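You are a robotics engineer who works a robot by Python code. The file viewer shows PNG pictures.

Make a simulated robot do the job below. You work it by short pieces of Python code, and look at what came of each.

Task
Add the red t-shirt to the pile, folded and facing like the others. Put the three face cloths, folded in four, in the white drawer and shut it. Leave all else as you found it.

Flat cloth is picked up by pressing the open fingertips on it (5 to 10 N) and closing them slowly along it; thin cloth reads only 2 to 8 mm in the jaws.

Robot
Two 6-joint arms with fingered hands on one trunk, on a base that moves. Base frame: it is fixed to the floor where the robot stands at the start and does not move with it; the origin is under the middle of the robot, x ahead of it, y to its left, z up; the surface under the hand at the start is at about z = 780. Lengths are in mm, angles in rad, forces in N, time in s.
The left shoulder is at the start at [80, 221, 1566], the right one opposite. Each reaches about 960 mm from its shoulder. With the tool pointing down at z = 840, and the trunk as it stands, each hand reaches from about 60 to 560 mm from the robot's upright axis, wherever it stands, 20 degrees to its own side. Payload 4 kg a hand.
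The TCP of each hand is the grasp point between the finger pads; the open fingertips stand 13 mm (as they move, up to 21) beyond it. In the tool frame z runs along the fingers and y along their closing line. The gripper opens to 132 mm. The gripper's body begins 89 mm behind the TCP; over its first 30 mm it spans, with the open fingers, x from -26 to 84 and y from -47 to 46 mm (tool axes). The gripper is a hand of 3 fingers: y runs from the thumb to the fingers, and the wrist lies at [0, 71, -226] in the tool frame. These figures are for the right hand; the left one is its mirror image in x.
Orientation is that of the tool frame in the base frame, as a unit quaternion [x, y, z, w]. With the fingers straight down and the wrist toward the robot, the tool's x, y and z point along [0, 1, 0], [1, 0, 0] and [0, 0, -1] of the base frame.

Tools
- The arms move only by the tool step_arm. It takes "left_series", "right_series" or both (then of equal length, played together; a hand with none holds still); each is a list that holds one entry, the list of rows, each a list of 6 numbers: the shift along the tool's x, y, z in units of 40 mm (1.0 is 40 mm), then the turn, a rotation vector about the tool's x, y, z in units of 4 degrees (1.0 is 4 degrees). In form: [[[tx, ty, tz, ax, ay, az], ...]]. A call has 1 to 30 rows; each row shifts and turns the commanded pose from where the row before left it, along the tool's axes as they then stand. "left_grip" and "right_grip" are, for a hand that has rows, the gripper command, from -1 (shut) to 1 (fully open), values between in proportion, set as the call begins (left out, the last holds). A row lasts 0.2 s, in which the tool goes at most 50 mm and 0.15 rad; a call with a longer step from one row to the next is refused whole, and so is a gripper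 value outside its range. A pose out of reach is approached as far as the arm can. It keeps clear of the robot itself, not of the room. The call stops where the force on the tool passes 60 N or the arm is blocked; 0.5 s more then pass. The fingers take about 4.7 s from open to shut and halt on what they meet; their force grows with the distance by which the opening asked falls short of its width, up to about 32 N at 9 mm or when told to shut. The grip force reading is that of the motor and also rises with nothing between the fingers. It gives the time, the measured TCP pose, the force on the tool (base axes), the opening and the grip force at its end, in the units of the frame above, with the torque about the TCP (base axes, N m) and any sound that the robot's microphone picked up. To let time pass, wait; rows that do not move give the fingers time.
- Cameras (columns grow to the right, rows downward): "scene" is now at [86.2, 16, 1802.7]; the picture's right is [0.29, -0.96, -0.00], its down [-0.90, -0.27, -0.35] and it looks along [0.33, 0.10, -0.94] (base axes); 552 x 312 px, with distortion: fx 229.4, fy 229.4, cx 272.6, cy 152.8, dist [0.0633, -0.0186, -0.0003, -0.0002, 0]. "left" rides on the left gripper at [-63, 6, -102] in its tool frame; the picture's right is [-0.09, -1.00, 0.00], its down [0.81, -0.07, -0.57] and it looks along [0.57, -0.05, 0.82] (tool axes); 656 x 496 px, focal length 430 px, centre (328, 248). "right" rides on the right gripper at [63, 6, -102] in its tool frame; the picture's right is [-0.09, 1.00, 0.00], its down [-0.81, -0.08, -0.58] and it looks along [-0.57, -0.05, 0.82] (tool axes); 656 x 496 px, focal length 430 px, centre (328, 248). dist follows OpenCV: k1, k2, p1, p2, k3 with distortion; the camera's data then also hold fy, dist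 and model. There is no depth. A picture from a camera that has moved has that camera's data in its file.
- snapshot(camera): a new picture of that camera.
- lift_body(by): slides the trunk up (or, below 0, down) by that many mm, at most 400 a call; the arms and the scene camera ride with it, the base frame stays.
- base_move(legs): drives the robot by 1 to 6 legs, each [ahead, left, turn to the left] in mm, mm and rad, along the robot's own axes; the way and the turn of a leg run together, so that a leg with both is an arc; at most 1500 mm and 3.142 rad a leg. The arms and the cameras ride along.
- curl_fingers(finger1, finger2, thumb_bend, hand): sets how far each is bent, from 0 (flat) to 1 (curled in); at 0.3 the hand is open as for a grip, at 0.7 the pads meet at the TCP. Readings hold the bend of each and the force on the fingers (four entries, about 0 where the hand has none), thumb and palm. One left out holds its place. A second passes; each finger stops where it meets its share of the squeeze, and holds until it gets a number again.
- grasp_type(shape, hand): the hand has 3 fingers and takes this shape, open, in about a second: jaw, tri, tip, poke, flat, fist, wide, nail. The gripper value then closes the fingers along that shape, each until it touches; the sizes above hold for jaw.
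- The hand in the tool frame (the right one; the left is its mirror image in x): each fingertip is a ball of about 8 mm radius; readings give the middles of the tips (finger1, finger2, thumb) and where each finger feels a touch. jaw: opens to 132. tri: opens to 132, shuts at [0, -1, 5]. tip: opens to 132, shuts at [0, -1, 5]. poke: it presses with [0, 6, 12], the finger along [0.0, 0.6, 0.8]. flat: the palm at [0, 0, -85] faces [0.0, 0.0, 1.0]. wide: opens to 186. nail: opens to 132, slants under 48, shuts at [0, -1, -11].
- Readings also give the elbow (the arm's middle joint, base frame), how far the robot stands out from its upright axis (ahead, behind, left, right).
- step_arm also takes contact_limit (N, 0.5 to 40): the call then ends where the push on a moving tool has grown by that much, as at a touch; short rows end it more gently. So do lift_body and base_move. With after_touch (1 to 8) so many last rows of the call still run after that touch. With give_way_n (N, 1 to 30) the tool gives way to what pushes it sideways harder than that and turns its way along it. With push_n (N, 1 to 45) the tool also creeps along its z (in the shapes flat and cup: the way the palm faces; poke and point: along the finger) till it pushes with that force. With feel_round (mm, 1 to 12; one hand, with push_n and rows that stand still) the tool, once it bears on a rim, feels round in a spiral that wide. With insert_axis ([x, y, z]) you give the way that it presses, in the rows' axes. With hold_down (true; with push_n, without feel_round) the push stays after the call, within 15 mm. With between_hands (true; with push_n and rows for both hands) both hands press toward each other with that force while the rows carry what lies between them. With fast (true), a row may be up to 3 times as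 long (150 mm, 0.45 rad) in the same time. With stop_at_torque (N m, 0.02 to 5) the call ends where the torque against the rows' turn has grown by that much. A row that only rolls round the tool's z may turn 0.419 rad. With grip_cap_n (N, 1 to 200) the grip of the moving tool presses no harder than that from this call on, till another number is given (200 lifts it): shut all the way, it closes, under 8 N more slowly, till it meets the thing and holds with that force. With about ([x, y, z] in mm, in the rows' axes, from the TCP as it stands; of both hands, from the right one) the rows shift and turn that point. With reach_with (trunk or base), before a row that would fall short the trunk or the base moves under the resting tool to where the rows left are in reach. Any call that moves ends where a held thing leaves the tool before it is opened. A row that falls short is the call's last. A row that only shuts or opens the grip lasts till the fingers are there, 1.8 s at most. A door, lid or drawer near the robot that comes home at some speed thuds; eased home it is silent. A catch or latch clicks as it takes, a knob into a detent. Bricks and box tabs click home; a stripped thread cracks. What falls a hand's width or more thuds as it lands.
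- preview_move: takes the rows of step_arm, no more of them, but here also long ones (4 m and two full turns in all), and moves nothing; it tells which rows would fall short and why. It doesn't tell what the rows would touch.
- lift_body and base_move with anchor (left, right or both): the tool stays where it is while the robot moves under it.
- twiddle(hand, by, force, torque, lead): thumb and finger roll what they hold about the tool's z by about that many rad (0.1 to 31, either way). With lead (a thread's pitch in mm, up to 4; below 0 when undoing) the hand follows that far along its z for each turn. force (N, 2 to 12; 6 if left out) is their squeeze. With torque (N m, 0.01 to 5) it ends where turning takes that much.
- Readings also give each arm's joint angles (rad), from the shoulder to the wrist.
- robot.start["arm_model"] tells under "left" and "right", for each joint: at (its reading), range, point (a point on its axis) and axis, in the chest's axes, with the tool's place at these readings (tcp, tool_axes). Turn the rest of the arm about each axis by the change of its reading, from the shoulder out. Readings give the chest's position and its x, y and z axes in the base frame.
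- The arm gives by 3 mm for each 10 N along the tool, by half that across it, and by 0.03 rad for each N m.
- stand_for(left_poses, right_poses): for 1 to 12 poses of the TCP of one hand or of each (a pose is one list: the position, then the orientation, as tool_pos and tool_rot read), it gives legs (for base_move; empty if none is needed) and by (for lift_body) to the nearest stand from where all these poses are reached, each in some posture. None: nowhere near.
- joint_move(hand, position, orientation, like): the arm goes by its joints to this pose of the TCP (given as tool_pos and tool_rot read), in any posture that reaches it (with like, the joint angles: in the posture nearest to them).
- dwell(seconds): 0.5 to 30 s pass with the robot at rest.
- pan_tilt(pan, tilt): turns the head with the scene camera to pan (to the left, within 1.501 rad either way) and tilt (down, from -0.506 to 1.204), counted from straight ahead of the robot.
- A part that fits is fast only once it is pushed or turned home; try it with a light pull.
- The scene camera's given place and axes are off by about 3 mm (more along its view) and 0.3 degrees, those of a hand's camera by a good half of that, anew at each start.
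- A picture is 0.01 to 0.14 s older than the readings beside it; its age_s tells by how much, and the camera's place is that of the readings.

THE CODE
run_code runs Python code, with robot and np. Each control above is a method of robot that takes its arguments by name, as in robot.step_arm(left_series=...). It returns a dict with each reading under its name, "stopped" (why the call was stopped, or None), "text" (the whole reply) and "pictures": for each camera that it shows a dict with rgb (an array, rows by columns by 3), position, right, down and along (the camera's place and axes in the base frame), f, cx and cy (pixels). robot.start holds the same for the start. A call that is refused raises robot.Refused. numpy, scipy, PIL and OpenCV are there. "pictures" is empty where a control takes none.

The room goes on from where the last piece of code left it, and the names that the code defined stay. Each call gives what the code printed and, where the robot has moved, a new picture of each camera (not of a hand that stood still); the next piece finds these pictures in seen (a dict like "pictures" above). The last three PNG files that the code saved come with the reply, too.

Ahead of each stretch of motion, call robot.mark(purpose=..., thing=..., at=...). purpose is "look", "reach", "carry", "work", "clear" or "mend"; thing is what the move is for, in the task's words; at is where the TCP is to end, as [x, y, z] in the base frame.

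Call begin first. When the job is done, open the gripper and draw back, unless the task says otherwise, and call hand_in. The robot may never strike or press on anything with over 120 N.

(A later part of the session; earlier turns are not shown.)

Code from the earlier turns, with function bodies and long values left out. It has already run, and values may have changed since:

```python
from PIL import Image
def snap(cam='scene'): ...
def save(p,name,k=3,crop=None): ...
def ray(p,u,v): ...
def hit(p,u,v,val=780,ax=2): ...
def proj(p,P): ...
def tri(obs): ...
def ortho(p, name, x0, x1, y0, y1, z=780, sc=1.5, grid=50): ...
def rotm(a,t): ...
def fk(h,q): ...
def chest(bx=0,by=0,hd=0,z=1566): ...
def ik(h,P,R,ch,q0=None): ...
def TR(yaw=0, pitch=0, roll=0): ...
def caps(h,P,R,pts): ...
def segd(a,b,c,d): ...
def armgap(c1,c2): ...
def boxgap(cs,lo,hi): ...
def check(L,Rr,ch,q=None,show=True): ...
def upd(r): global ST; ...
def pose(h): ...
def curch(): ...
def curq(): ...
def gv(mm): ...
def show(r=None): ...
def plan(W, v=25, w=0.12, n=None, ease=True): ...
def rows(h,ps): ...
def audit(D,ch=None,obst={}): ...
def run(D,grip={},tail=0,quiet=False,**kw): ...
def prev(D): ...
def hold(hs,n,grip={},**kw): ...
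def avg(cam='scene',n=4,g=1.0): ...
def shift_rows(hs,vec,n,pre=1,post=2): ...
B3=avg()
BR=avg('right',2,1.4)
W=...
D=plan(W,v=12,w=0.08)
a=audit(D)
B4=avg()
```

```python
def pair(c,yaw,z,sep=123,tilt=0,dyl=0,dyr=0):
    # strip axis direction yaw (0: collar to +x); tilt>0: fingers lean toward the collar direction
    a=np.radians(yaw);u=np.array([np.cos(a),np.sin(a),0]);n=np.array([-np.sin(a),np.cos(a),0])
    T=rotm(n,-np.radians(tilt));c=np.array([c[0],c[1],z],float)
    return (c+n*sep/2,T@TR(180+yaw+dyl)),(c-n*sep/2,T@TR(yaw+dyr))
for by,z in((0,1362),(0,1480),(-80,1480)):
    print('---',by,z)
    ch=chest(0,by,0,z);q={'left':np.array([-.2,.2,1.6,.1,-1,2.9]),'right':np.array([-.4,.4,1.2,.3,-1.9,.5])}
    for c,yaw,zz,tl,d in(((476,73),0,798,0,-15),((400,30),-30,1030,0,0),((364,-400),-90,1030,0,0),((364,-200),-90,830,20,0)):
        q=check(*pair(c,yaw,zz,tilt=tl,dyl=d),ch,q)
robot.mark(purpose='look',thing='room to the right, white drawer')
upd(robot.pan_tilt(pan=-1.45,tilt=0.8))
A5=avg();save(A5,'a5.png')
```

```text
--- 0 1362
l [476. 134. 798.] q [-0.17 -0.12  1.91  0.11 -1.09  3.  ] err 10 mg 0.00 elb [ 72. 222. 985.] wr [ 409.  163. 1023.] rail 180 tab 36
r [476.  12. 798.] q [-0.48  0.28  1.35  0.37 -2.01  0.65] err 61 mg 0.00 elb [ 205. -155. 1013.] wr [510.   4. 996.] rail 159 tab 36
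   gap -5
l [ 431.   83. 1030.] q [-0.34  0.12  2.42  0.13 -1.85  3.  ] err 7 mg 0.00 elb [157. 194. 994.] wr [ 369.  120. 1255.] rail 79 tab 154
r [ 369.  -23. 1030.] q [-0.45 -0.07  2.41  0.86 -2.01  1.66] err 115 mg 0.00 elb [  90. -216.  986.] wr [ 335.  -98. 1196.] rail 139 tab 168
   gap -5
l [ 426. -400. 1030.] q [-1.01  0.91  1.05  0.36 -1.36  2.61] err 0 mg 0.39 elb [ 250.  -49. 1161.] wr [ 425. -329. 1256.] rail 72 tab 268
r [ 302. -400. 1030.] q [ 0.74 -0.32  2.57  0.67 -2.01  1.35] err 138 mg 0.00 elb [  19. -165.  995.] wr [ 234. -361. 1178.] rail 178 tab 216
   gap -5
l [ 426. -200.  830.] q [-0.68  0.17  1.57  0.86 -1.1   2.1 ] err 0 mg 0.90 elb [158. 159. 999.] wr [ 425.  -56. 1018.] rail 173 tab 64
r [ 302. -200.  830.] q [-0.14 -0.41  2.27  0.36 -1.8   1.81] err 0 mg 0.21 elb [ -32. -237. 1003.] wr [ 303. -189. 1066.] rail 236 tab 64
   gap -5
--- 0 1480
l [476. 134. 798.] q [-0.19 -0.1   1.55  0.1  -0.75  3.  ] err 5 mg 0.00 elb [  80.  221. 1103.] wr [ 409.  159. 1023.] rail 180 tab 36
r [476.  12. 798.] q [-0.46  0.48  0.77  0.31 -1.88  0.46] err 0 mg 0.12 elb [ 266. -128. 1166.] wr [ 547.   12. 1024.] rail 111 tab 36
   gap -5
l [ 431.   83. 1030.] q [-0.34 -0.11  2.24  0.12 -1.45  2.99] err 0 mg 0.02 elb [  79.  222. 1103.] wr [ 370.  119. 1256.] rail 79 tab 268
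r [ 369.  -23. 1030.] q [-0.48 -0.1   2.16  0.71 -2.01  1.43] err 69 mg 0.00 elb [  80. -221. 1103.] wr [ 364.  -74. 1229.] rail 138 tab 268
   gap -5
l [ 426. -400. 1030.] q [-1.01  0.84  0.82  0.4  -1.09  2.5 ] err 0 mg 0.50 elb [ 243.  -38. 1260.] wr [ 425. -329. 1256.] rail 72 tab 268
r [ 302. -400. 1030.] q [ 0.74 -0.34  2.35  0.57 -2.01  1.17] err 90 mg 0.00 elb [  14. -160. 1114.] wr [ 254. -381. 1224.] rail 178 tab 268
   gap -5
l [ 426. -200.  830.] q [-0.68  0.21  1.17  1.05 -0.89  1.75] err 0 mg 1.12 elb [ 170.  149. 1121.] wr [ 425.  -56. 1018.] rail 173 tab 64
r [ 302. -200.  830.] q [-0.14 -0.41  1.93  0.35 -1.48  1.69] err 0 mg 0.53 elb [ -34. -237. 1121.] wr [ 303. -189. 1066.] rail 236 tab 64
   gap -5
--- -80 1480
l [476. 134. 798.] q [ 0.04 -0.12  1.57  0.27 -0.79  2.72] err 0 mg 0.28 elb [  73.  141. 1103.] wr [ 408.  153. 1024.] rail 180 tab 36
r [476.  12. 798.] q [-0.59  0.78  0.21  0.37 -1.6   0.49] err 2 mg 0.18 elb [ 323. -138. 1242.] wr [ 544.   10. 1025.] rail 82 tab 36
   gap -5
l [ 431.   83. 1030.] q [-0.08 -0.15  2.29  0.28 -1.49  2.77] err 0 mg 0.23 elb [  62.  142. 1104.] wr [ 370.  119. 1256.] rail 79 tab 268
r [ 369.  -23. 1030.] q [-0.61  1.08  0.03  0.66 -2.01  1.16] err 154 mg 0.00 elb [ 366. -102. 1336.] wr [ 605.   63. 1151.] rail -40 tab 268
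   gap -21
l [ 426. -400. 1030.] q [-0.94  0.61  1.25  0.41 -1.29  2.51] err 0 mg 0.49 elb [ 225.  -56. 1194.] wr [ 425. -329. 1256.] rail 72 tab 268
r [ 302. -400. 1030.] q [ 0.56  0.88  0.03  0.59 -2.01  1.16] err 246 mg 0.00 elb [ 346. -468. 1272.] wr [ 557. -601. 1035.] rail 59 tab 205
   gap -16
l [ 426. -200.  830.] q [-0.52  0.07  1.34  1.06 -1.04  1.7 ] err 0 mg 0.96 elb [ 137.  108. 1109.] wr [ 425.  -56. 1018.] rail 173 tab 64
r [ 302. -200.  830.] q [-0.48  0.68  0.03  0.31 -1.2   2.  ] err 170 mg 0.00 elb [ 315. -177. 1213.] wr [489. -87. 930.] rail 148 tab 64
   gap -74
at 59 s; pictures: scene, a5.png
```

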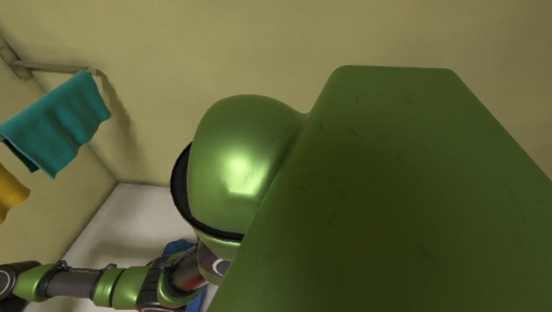

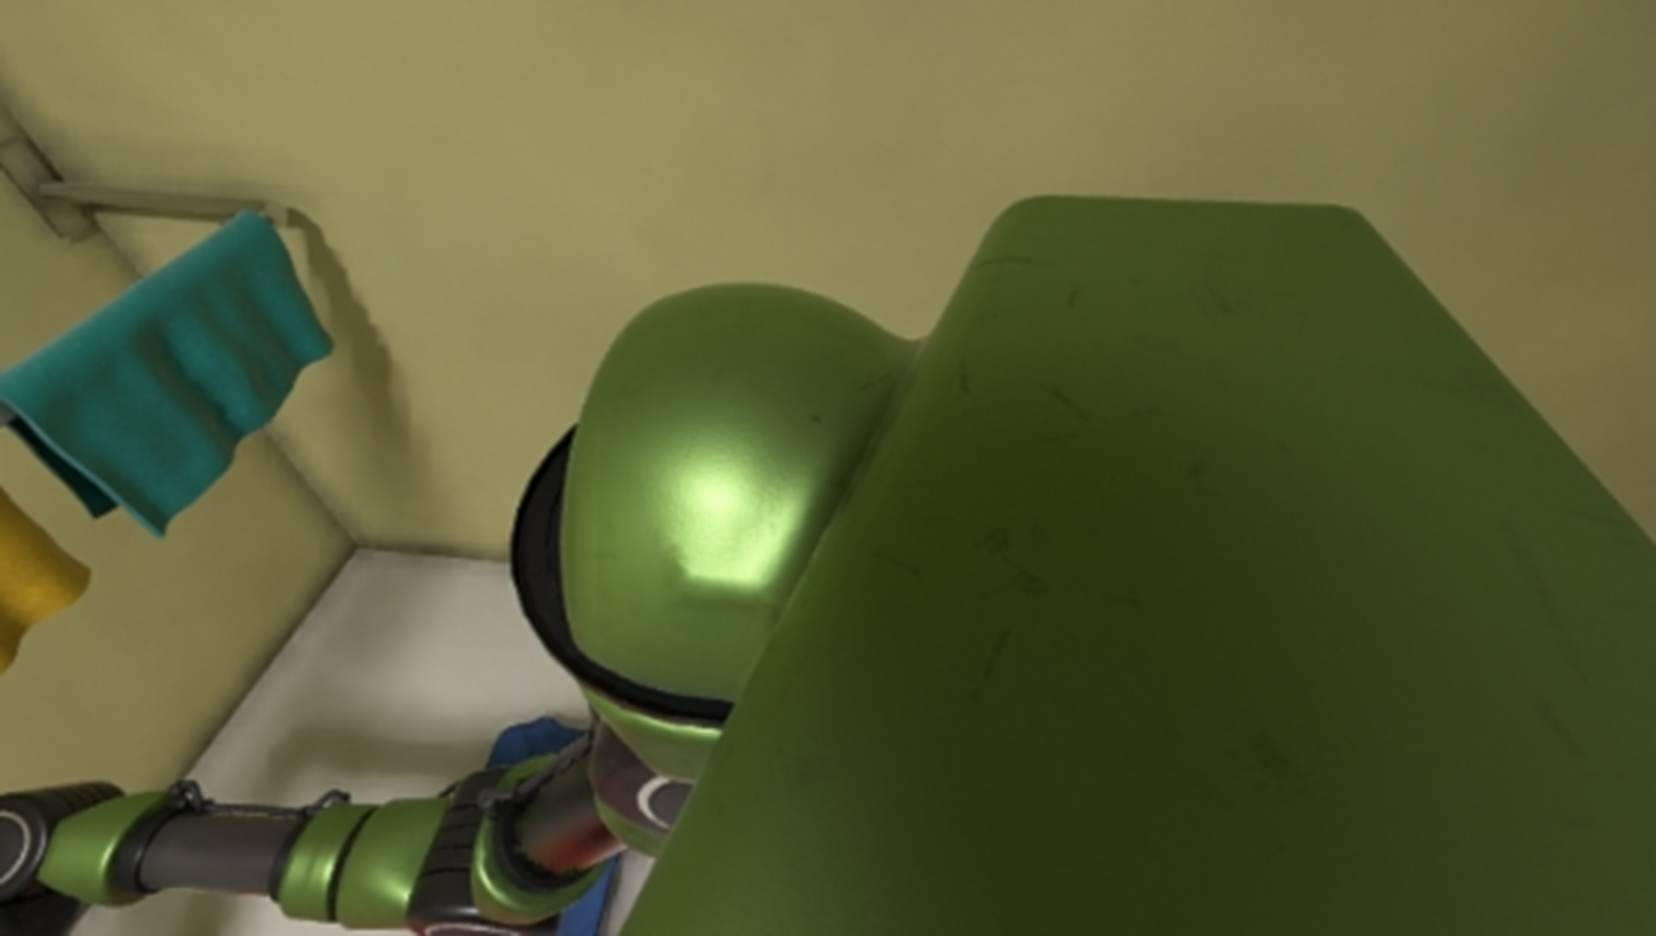

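```python
robot.mark(purpose='look',thing='red t-shirt and pile')
upd(robot.pan_tilt(pan=-0.1,tilt=1.15))
def pair(c,yaw,z,sep=130,tl=0,tr=0,dyl=0,dyr=0,out=0):
    a=np.radians(yaw);u=np.array([np.cos(a),np.sin(a),0]);n=np.array([-np.sin(a),np.cos(a),0])
    c=np.array([c[0],c[1],z],float)
    return (c+n*sep/2,rotm(u,-np.radians(out))@rotm(n,-np.radians(tl))@TR(180+yaw+dyl)),(c-n*sep/2,rotm(u,np.radians(out))@rotm(n,-np.radians(tr))@TR(yaw+dyr))
for z in(1490,1530):
    print('---',z)
    ch=chest(0,0,0,z);q={'left':np.array([-.2,.2,1.6,.1,-1,2.9]),'right':np.array([-.4,.4,1.2,.3,-1.9,.5])}
    for c,yaw,zz,tl,tr,dl,dr,o in(((468,74),0,798,0,0,-22,3,0),((455,50),-15,900,10,25,-12,0,3),((420,-30),-45,1020,25,40,0,0,5),((364,-250),-85,1030,30,40,0,0,5),((364,-420),-90,1015,30,40,0,0,5),((364,-203),-90,832,30,35,0,0,5)):
        q=check(*pair(c,yaw,zz,tl=tl,tr=tr,dyl=dl,dyr=dr,out=o),ch,q)
```

```text
--- 1490
l [468. 139. 798.] q [-0.17 -0.12  1.53  0.2  -0.74  2.83] err 0 mg 0.18 elb [  75.  222. 1113.] wr [ 402.  165. 1024.] rail 183 tab 36
r [468.   9. 798.] q [-0.47  0.47  0.75  0.28 -1.87  0.41] err 0 mg 0.14 elb [ 263. -128. 1174.] wr [ 539.   13. 1024.] rail 113 tab 36
   gap 1
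l [472. 113. 900.] q [-0.19 -0.22  1.88  0.31 -0.83  2.76] err 0 mg 0.24 elb [  37.  229. 1116.] wr [ 375.  165. 1109.] rail 142 tab 137
r [438. -13. 900.] q [-0.56  0.    1.73  0.24 -1.87  0.87] err 0 mg 0.14 elb [ 114. -200. 1116.] wr [ 405.  -16. 1134.] rail 114 tab 132
   gap 14
l [ 466.   16. 1020.] q [-0.28 -0.21  2.12  0.62 -0.94  2.59] err 0 mg 0.42 elb [  42.  232. 1115.] wr [ 364.  139. 1194.] rail 85 tab 252
r [ 374.  -76. 1020.] q [-0.74 -0.18  2.23  0.01 -1.96  1.52] err 0 mg 0.05 elb [  58. -241. 1115.] wr [ 296.  -25. 1237.] rail 185 tab 244
   gap 19
l [ 429. -244. 1030.] q [-0.7   0.21  1.65  0.94 -1.02  2.27] err 0 mg 0.73 elb [ 168.  148. 1131.] wr [ 427.  -70. 1189.] rail 78 tab 260
r [ 299. -256. 1030.] q [-0.27 -0.44  2.45 -0.02 -1.93  1.75] err 0 mg 0.08 elb [ -41. -255. 1135.] wr [ 272. -167. 1247.] rail 199 tab 254
   gap 16
l [ 429. -420. 1015.] q [-0.91  0.62  0.97  1.04 -0.77  2.07] err 0 mg 0.93 elb [ 233.   25. 1207.] wr [ 443. -246. 1174.] rail 65 tab 245
r [ 299. -420. 1015.] q [ 0.5  -0.37  2.36  0.04 -1.92  1.09] err 0 mg 0.09 elb [  -8. -173. 1127.] wr [ 280. -329. 1232.] rail 200 tab 239
   gap 16
l [ 429. -203.  832.] q [-0.6   0.25  1.    1.37 -0.94  1.51] err 0 mg 0.97 elb [ 186.  148. 1136.] wr [443. -29. 991.] rail 187 tab 62
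r [ 299. -203.  832.] q [-0.42 -0.42  1.88  0.05 -1.35  1.98] err 0 mg 0.66 elb [ -27. -269. 1132.] wr [ 279. -131. 1057.] rail 261 tab 59
   gap 16
--- 1530
l [468. 139. 798.] q [-0.17 -0.08  1.37  0.24 -0.62  2.78] err 0 mg 0.22 elb [  88.  219. 1153.] wr [ 402.  165. 1024.] rail 183 tab 36
r [468.   9. 798.] q [-0.47  0.69  0.21  0.27 -1.55  0.32] err 1 mg 0.18 elb [ 319.  -99. 1266.] wr [ 537.   12. 1024.] rail 81 tab 36
   gap 1
l [472. 113. 900.] q [-0.19 -0.21  1.75  0.35 -0.72  2.71] err 0 mg 0.30 elb [  40.  229. 1156.] wr [ 375.  165. 1109.] rail 142 tab 137
r [438. -13. 900.] q [-0.56  0.    1.61  0.23 -1.76  0.84] err 0 mg 0.25 elb [ 114. -200. 1156.] wr [ 405.  -16. 1134.] rail 114 tab 132
   gap 14
l [ 466.   16. 1020.] q [-0.28 -0.23  2.02  0.68 -0.84  2.49] err 0 mg 0.51 elb [  35.  234. 1156.] wr [ 364.  139. 1194.] rail 85 tab 252
r [ 374.  -76. 1020.] q [-0.74 -0.22  2.13  0.01 -1.83  1.52] err 0 mg 0.17 elb [  49. -250. 1156.] wr [ 296.  -25. 1237.] rail 185 tab 244
   gap 19
l [ 429. -244. 1030.] q [-0.7   0.19  1.54  1.   -0.96  2.16] err 0 mg 0.84 elb [ 164.  151. 1170.] wr [ 427.  -70. 1189.] rail 78 tab 260
r [ 299. -256. 1030.] q [-0.27 -0.48  2.35 -0.02 -1.8   1.75] err 0 mg 0.21 elb [ -52. -258. 1179.] wr [ 272. -167. 1247.] rail 199 tab 254
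   gap 16
l [ 429. -420. 1015.] q [-0.91  0.65  0.8   1.18 -0.71  1.89] err 0 mg 0.76 elb [ 238.   18. 1254.] wr [ 443. -246. 1174.] rail 65 tab 245
r [ 299. -420. 1015.] q [ 0.5  -0.4   2.26  0.04 -1.79  1.08] err 0 mg 0.22 elb [ -17. -168. 1170.] wr [ 280. -329. 1232.] rail 200 tab 239
   gap 16
l [ 429. -203.  832.] q [-0.6   0.33  0.74  1.5  -0.92  1.29] err 0 mg 0.70 elb [ 211.  131. 1188.] wr [443. -29. 991.] rail 182 tab 62
r [ 299. -203.  832.] q [-0.42 -0.39  1.74  0.05 -1.23  1.98] err 0 mg 0.76 elb [ -17. -265. 1169.] wr [ 279. -131. 1057.] rail 261 tab 59
   gap 16
at 61 s; pictures: scene
```

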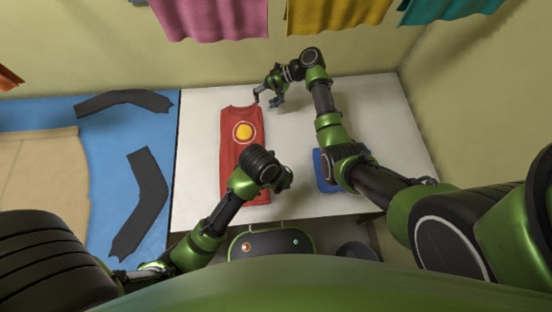

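```python
robot.mark(purpose='reach',thing='red t-shirt, middle line',at=[468,9,800])
D=plan({'left':[([400,135,860],TR(130,0,0))],'right':[([520,-25,860],TR(-55,0,4))]},v=30,w=0.12);a=audit(D)
assert a['err']<3 and a['gap']>10
run(D,{'left':58,'right':58},quiet=True)
r=upd(robot.lift_body(by=133,anchor='both'));show(r)
D=plan({'left':[([468,146,838],TR(158))],'right':[([468,2,838],TR(3))]},v=25,w=0.12);a=audit(D);prev(D)
if a['err']<3 and a['gap']>8: run(D)
```

```text
audit n=9 {'err': 0.0, 'mg': 0.01, 'gap': 66.98, 'rail': 68.94, 'tab': 97.85, 'dq': 0.1} {'left': array([-0.11, -0.24,  2.21,  0.46, -1.43,  2.45]), 'right': array([-0.25,  0.33,  1.53,  0.8 , -2.  ,  1.49])}
t 65.3 stopped: None base [-0.8, -1.3, 0.001] chest z 1491.8
  l [400.1, 136.0, 859.3] [-0.343, 0.939, -0.001, -0.002] F [-0.2, 0.4, -0.3] gap 57.4 gf 0.1 ff [0.0, 0.1, 0.0, 0.1, 0.0, 0.0] tips [[-12.3, 36.0, 4.7], [12.2, 37.1, 5.0], [0.2, -37.9, 3.9]]
  r [520.5, -24.7, 859.3] [0.953, 0.3, 0.011, -0.034] F [-0.5, 0.2, 0.2] gap 57.8 gf 0.1 ff [0.1, 0.0, 0.1, 0.0, 0.0, 0.0] tips [[11.7, 36.9, 4.9], [-12.1, 37.5, 4.1], [0.3, -38.1, 4.1]]
  short right 9 [470.   1. 839.] [-0.45  0.41  0.98  0.31 -2.01  0.48] 4
  short right 10 [468.   2. 838.] [-0.46  0.41  0.97  0.29 -2.01  0.45] 5
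audit n=11 {'err': 5.44, 'mg': 0.0, 'gap': 13.77, 'rail': 66.21, 'tab': 76.0, 'dq': 0.09} {'left': array([-0.15, -0.14,  1.67,  0.2 , -0.86,  2.83]), 'right': array([-0.46,  0.41,  0.97,  0.29, -2.01,  0.45])}
every row is in reach
left fingertips at the last pose, as now bent (base frame): [[439.0, 170.0, 834.0], [429.0, 148.0, 834.0], [503.0, 131.0, 835.0]]
right fingertips at the last pose, as now bent (base frame): [[504.0, 16.0, 834.0], [506.0, -8.0, 834.0], [430.0, 0.0, 834.0]]
at 65 s; pictures: scene, right, left
```

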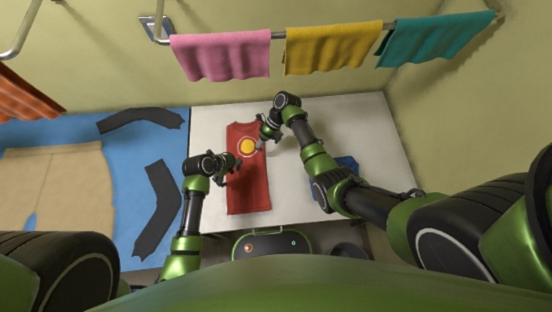

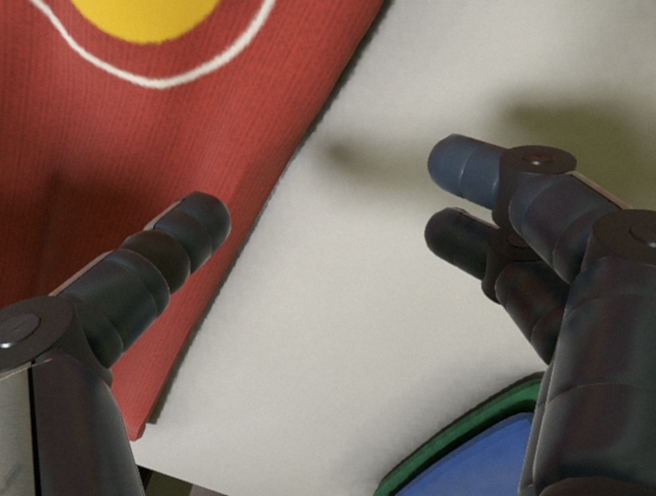

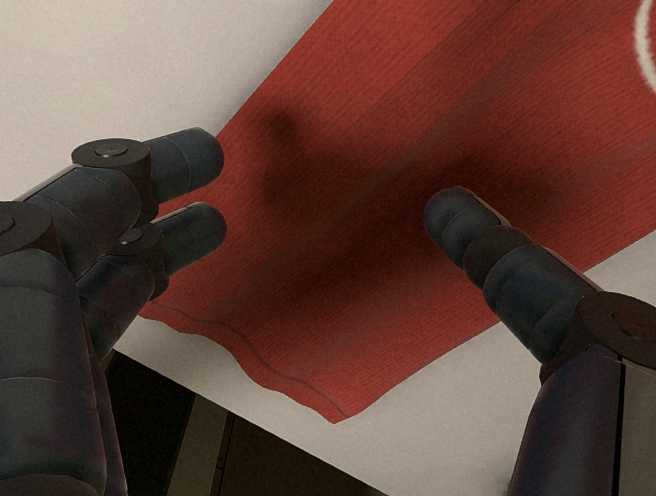

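```python
BL=avg('left',2,1.3);BR=avg('right',2,1.3);B5=avg()
a=ortho(BL,None,240,720,-60,220,z=787,sc=1.8);b=ortho(BR,None,240,720,-60,220,z=787,sc=1.8);c=ortho(B5,None,240,720,-60,220,z=787,sc=1.8)
Image.fromarray(np.hstack([a,b,c])).save('m.png')
D=plan({'left':[([468,137,828],TR(160))],'right':[([468,3,828],TR(3))]},v=22,w=0.12);a=audit(D);prev(D)
if a['err']<3 and a['gap']>2: run(D)
B6=avg();save(B6,'b6.png',9,(180,90,320,220))
```

```text
audit n=11 {'err': 0.0, 'mg': 0.01, 'gap': 4.57, 'rail': 66.55, 'tab': 66.0, 'dq': 0.09} {'left': array([-0.18, -0.13,  1.63,  0.14, -0.82,  2.91]), 'right': array([-0.46,  0.42,  0.94,  0.28, -1.99,  0.44])}
every row is in reach
left fingertips at the last pose, as now bent (base frame): [[438.0, 160.0, 823.0], [429.0, 138.0, 823.0], [504.0, 124.0, 824.0]]
right fingertips at the last pose, as now bent (base frame): [[504.0, 17.0, 824.0], [505.0, -7.0, 824.0], [430.0, 1.0, 824.0]]
t 67.8 stopped: None base [-0.8, -1.3, 0.001] chest z 1491.7
  l [467.7, 137.1, 828.3] [-0.572, 0.82, 0.001, -0.001] F [-0.3, 0.2, 0.2] gap 57.4 gf 0.1 ff [0.1, 0.0, 0.1, 0.0, 0.0, 0.0] tips [[-12.3, 36.0, 4.7], [12.2, 37.1, 5.0], [0.2, -37.9, 3.9]]
  r [468.3, 2.3, 828.4] [0.688, 0.725, -0.001, 0.004] F [0.0, -0.1, 0.1] gap 57.8 gf 0.1 ff [0.0, 0.1, 0.1, 0.0, 0.0, 0.0] tips [[11.7, 36.9, 4.9], [-12.1, 37.5, 4.1], [0.3, -38.1, 4.1]]
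   ["left joints allow a turn about the tool's z of: [2.269, 0.0]", "right joints allow a turn about the tool's z of: [2.443, 0.0]"]
at 68 s; pictures: scene, right, left, m.png, b6.png
```

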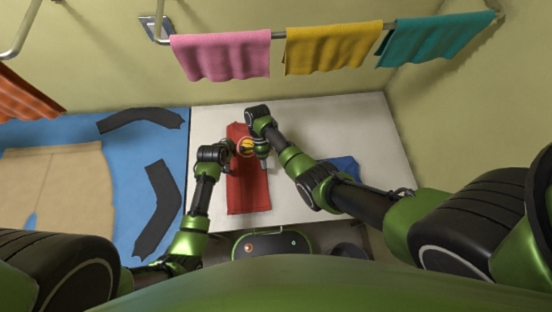

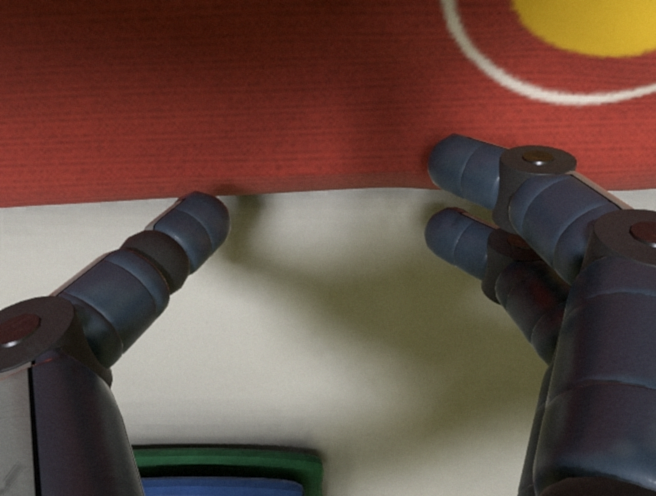

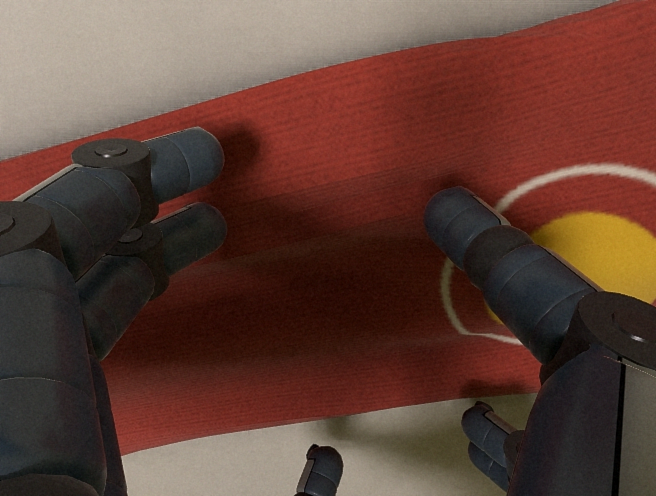

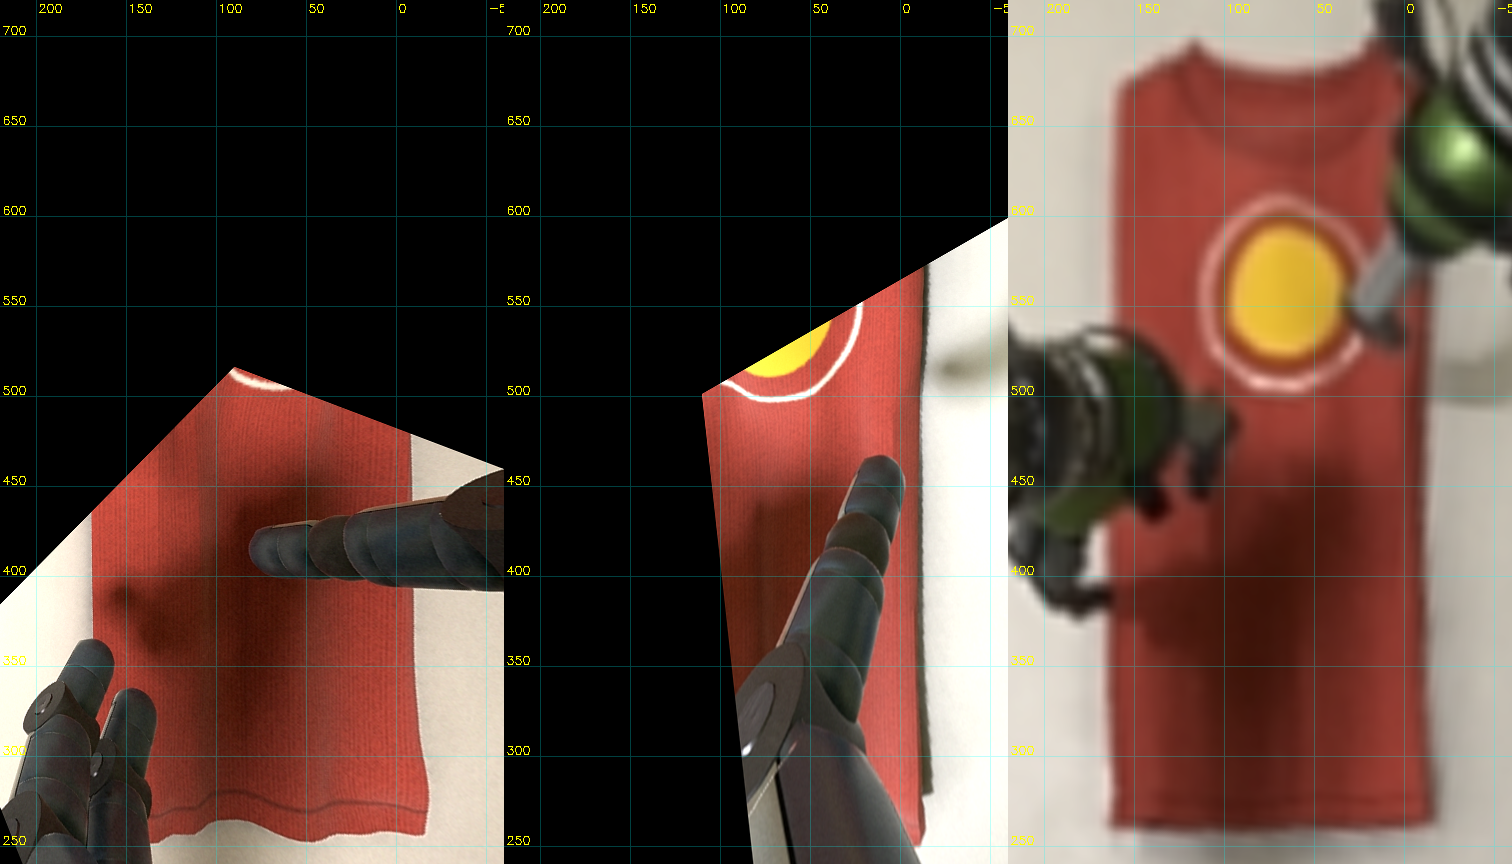

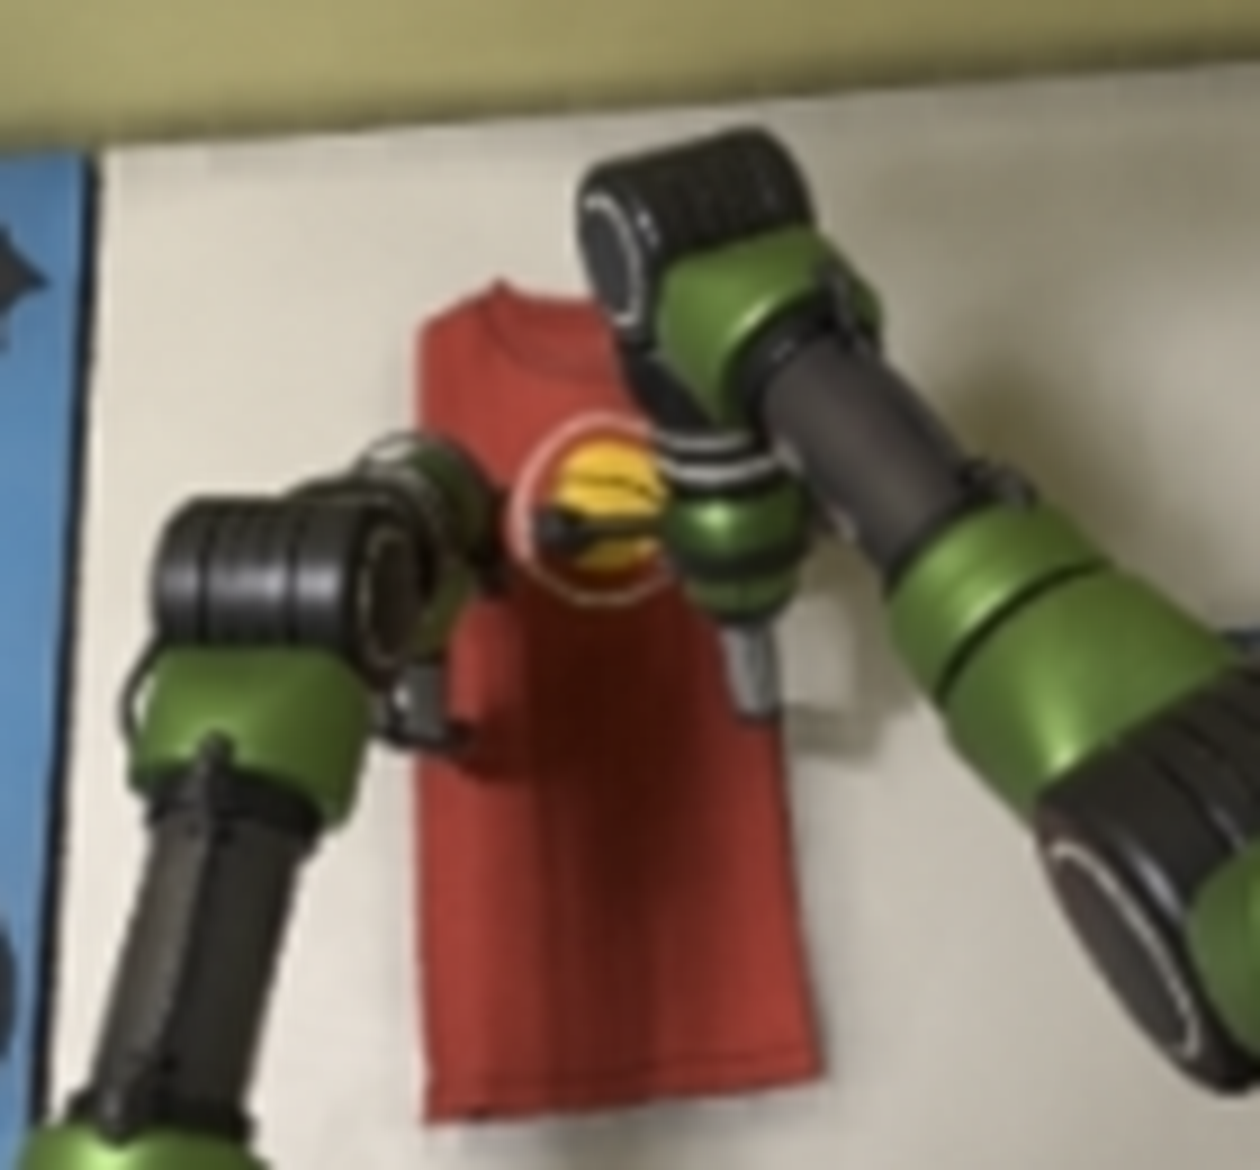

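```python
D=plan({'left':[([468,140,803],TR(160))],'right':[([468,12,803],TR(4))]},v=9);prev(D)
run(D)
hold(['left','right'],5,push_n=7)
hold(['left','right'],12,{'left':0,'right':0},push_n=7)
```

```text
every row is in reach
left fingertips at the last pose, as now bent (base frame): [[438.0, 163.0, 798.0], [429.0, 141.0, 798.0], [504.0, 127.0, 799.0]]
right fingertips at the last pose, as now bent (base frame): [[504.0, 27.0, 798.0], [505.0, 3.0, 798.0], [430.0, 10.0, 799.0]]
t 69.4 stopped: None base [-0.8, -1.3, 0.001] chest z 1494.9
  l [467.9, 140.2, 803.2] [-0.576, 0.818, -0.001, 0.002] F [0.3, 0.0, 0.4] gap 57.4 gf 0.1 ff [0.0, 0.0, 0.0, 0.1, 0.0, 0.0] tips [[-12.3, 36.0, 4.7], [12.2, 37.1, 5.0], [0.2, -37.9, 3.9]]
  r [467.8, 12.5, 803.3] [0.682, 0.731, 0.001, 0.002] F [-0.6, -0.2, 0.9] gap 57.8 gf 0.1 ff [0.0, 0.0, 0.0, 0.1, 0.0, 0.0] tips [[11.7, 36.9, 4.9], [-12.1, 37.5, 4.1], [0.3, -38.1, 4.1]]
   ["left joints allow a turn about the tool's z of: [2.618, 0.0]", "right joints allow a turn about the tool's z of: [2.443, -3.491]"]
t 70.7 stopped: None base [-0.8, -1.3, 0.001] chest z 1495.0
  l [468.6, 139.6, 797.3] [-0.576, 0.818, -0.002, 0.002] F [-1.1, 0.6, 7.3] gap 57.6 gf 0.1 ff [0.1, 0.0, 0.0, 0.0, 0.0, 0.0] tips [[-12.1, 38.1, 5.0], [12.2, 37.1, 5.0], [0.2, -37.9, 3.9]]
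  r [467.0, 12.3, 798.3] [0.682, 0.731, 0.001, 0.002] F [0.0, 0.4, 2.1] gap 57.8 gf 0.1 ff [0.0, 0.1, 0.0, 0.0, 0.0, 0.0] tips [[11.7, 36.9, 4.9], [-12.1, 37.5, 4.1], [0.3, -38.1, 4.1]]
   ["left joints allow a turn about the tool's z of: [3.316, 0.0]", "right joints allow a turn about the tool's z of: [2.443, -3.491]"]
t 77.0 stopped: None base [-0.8, -1.3, 0.001] chest z 1494.9
  l [468.8, 139.8, 796.5] [-0.576, 0.818, -0.002, 0.003] F [-1.2, -0.1, 6.9] gap 5.8 gf 32.0 ff [0.0, 0.0, 0.0, 0.1, 0.0, 0.0] tips [[-12.2, 6.2, 4.6], [11.4, 7.7, 3.8], [0.1, -11.4, 2.6]]
  r [468.1, 12.8, 797.2] [0.682, 0.731, -0.001, -0.001] F [-0.2, 0.2, 6.8] gap 5.8 gf 32.0 ff [0.0, 0.1, 0.0, 0.0, 0.0, 0.0] tips [[11.9, 5.9, 5.7], [-11.4, 8.1, 4.3], [-0.3, -13.5, 2.9]]
   ["left joints allow a turn about the tool's z of: [3.316, 0.0]", "right joints allow a turn about the tool's z of: [2.443, -3.491]"]
at 77 s; pictures: scene, right, left
```

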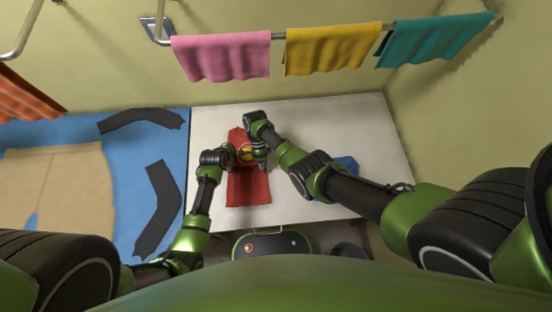

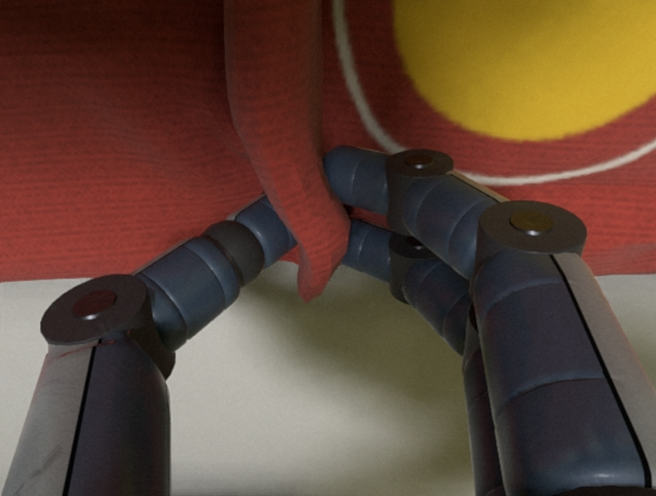

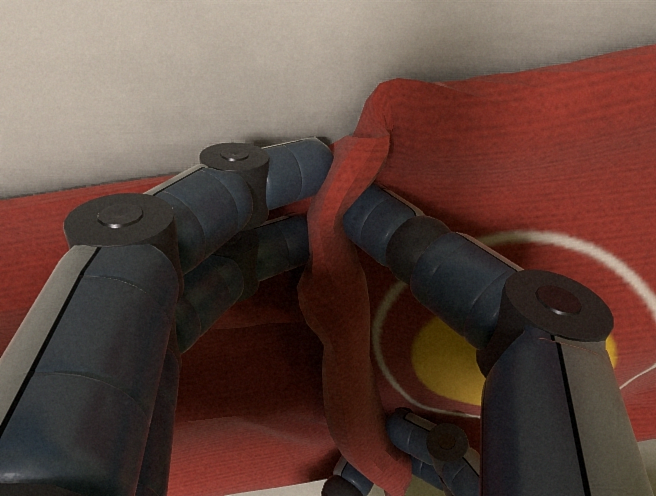

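```python
robot.mark(purpose='carry',thing='red t-shirt to the pile',at=[300,-400,1035])
def pw(lst,sep=128):
    W={'left':[],'right':[]}
    for c,yaw,zz,tl,tr,dl,dr,o in lst:
        a,b=pair(c,yaw,zz,sep=sep,tl=tl,tr=tr,dyl=dl,dyr=dr,out=o);W['left'].append(a);W['right'].append(b)
    return W
W=pw([((464,73),-2,840,3,12,-18,3,1),((452,62),-9,920,12,30,-13,1,3),((432,35),-28,1015,22,43,-6,0,5),((400,-50),-55,1040,26,43,0,0,5)])
D=plan(W,v=18,w=0.09);a=audit(D);prev(D)
if a['err']<3 and a['gap']>-3: run(D)
B7=avg();save(B7,'b7.png',8,(190,90,380,230))
```

```text
audit n=21 {'err': 0.0, 'mg': 0.01, 'gap': -1.45, 'rail': 83.71, 'tab': 40.69, 'dq': 0.2} {'left': array([-0.31, -0.17,  2.12,  0.74, -1.04,  2.48]), 'right': array([-0.81, -0.19,  2.27, -0.07, -2.  ,  1.74])}
every row is in reach
left fingertips at the last pose, as now bent (base frame): [[460.0, -5.0, 1029.0], [439.0, -16.0, 1031.0], [460.0, -24.0, 1039.0]]
right fingertips at the last pose, as now bent (base frame): [[361.0, -88.0, 1039.0], [342.0, -102.0, 1037.0], [343.0, -81.0, 1026.0]]
t 81.8 stopped: None base [-0.8, -1.3, 0.001] chest z 1494.8
  l [452.9, -13.4, 1036.6] [-0.301, 0.926, -0.226, 0.023] F [-1.1, 1.4, -0.6] gap 5.6 gf 31.5 ff [0.1, 0.0, 0.0, 0.1, 0.0, 0.0] tips [[-11.9, 5.7, 4.8], [12.2, 7.1, 4.6], [0.1, -11.4, 2.6]]
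  r [346.8, -88.5, 1037.1] [0.891, 0.266, 0.149, 0.336] F [-1.6, 0.2, 0.4] gap 5.8 gf 31.5 ff [0.0, 0.0, 0.0, 0.0, 0.0, 0.1] tips [[11.6, 7.1, 4.5], [-12.5, 8.5, 5.4], [-0.1, -12.5, 1.7]]
   ["left joints allow a turn about the tool's z of: [1.396, -0.349]", "right joints allow a turn about the tool's z of: [1.222, 0.0]"]
at 83 s; pictures: scene, right, left, b7.png
```

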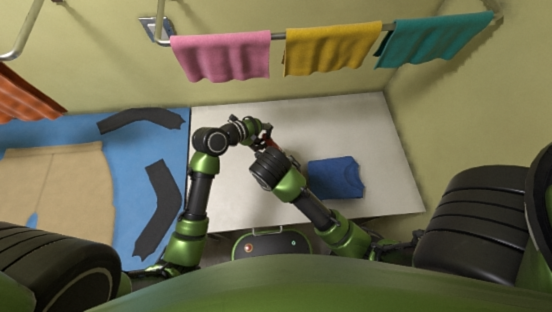

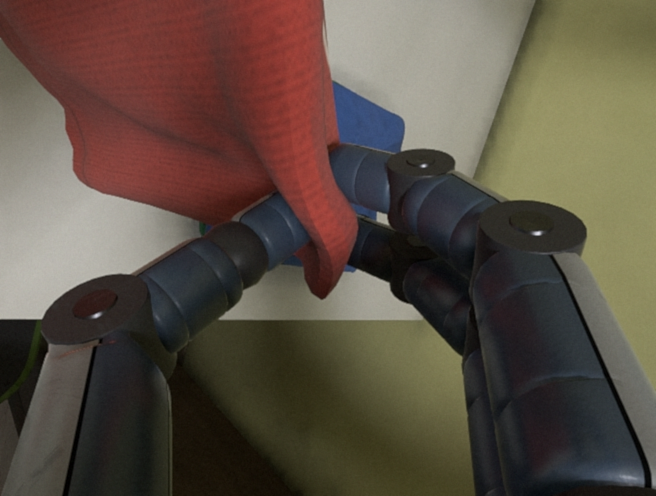

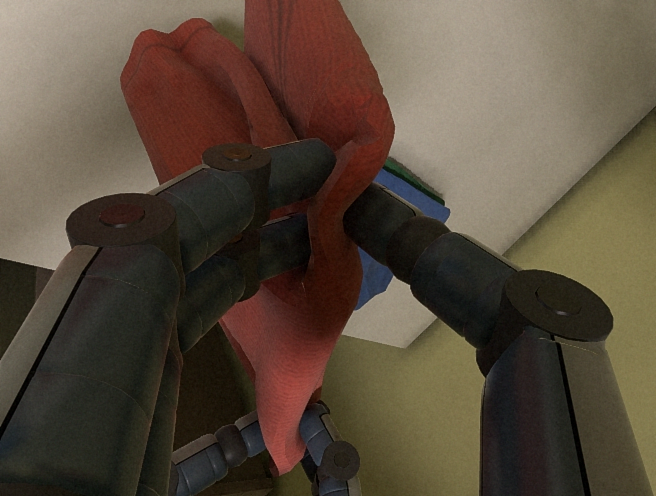

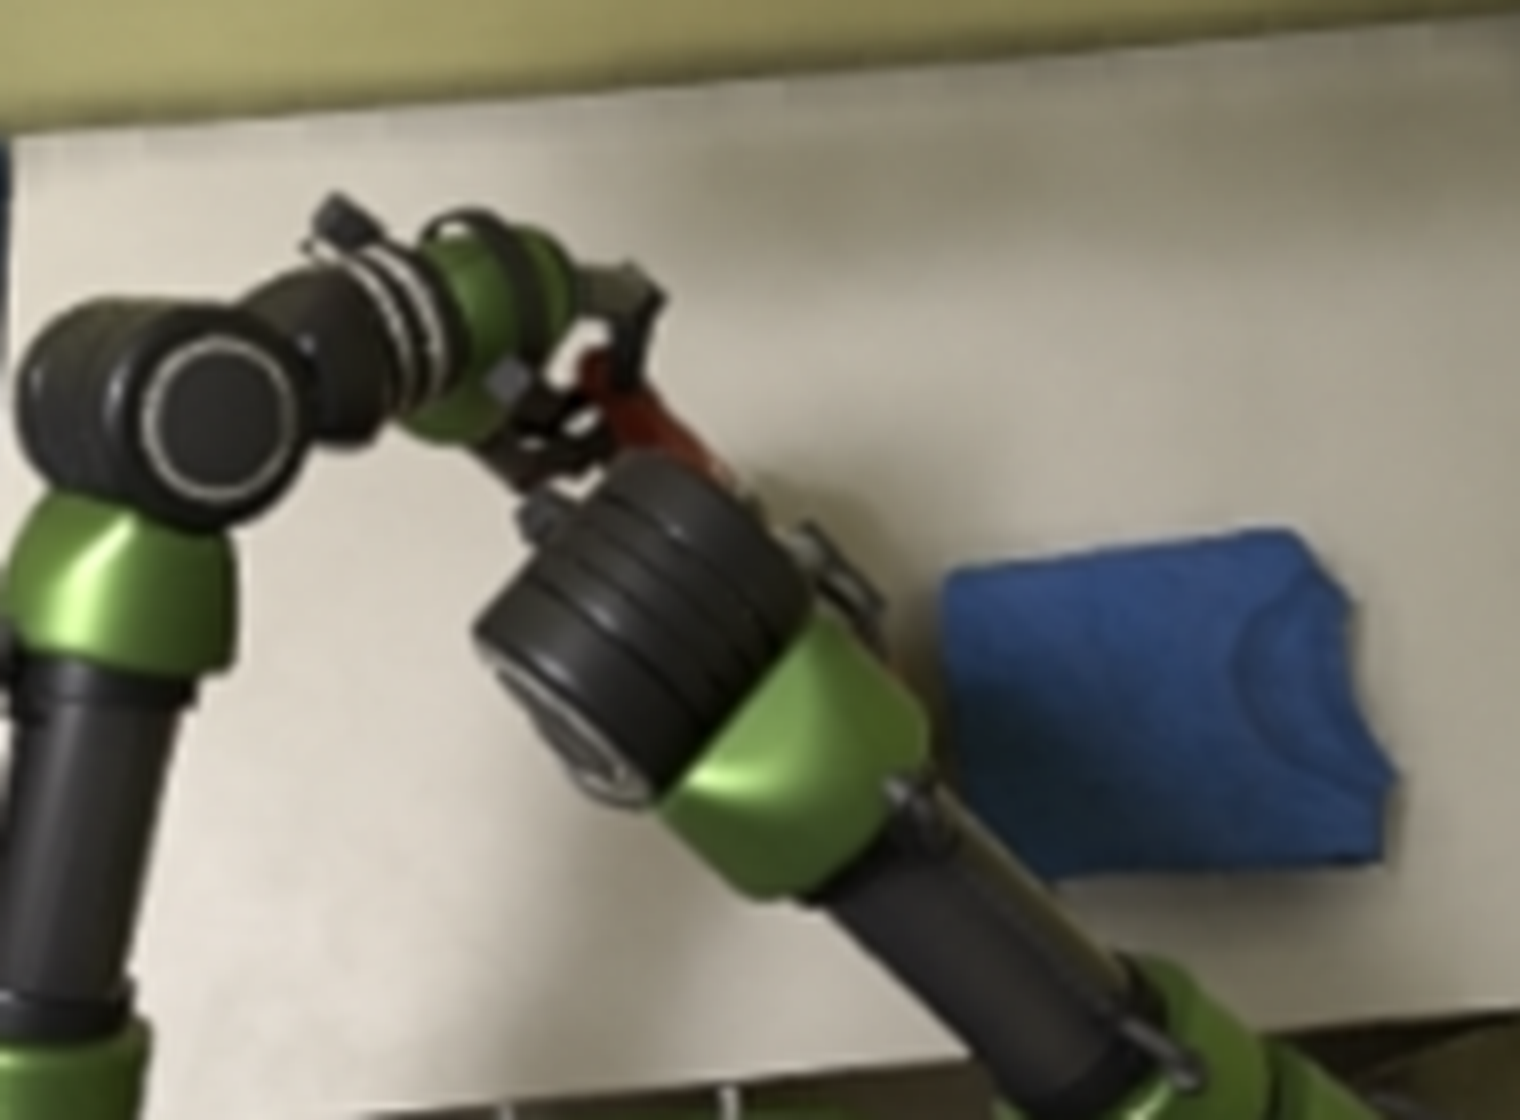

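```python
for z in (830,850,870): print(z,hit(seen['right'],78,180,z).round(),hit(seen['right'],66,110,z).round(),hit(seen['left'],122,78,z).round(),hit(seen['left'],190,20,z).round())
W=pw([((372,-200),-82,1037,30,45,0,0,5),((365,-330),-89,1035,30,45,0,0,5),((365,-425),-89,1028,30,45,0,0,5)])
D=plan(W,v=22,w=0.09);a=audit(D);prev(D)
if a['err']<4 and a['gap']>-3: run(D)
B7=avg();save(B7,'b7.png',8,(240,90,430,230))
```

```text
830 [317. -82. 830.] [355. -68. 830.] [404.  -1. 830.] [456. -17. 830.]
850 [319. -76. 850.] [355. -63. 850.] [410.   4. 850.] [458. -11. 850.]
870 [322. -71. 870.] [355. -59. 870.] [415.   9. 870.] [460.  -5. 870.]
audit n=21 {'err': 0.0, 'mg': 0.01, 'gap': 15.89, 'rail': 65.26, 'tab': 248.26, 'dq': 0.1} {'left': array([-0.92,  0.62,  0.98,  1.01, -0.76,  2.12]), 'right': array([ 0.44, -0.38,  2.37, -0.04, -1.87,  1.1 ])}
right hand would fall short: row 19, 20, 21 (row 19: the arm would meet the robot's body; short by 15.0 mm and 0.0 rad; another posture of the arm reaches the last pose; with reach_with the robot looks for a place from which the rows are in reach)
left fingertips at the last pose, as now bent (base frame): [[441.0, -422.0, 1020.0], [417.0, -420.0, 1022.0], [430.0, -436.0, 1031.0]]
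right fingertips at the last pose, as now bent (base frame): [[312.0, -434.0, 1030.0], [288.0, -435.0, 1028.0], [301.0, -419.0, 1017.0]]
t 87.7 stopped: None base [-0.8, -1.3, 0.001] chest z 1494.8
  l [429.2, -401.8, 1029.4] [-0.02, 0.965, -0.258, -0.039] F [-1.7, 2.0, 0.4] gap 5.4 gf 31.9 ff [0.0, 0.0, 0.1, 0.0, 0.0, 0.0] tips [[-11.6, 6.0, 4.9], [12.2, 7.1, 4.6], [0.1, -11.4, 2.6]]
  r [300.4, -386.9, 1030.6] [0.923, -0.011, 0.046, 0.382] F [-1.2, -1.3, -0.2] gap 5.6 gf 32.2 ff [0.1, 0.0, 0.0, 0.0, 0.0, 0.0] tips [[11.6, 7.1, 4.5], [-12.5, 8.5, 5.4], [0.0, -11.2, 2.3]]
   ["right hand out of reach, approached as far as the arm can: row 19 (row 19: the arm would meet the robot's body; short by 15.0 mm and 0.0 rad)", "left joints allow a turn about the tool's z of: [1.571, -0.524]", "right joints allow a turn about the tool's z of: [0.0, -0.175]"]
at 89 s; pictures: scene, right, left, b7.png
```

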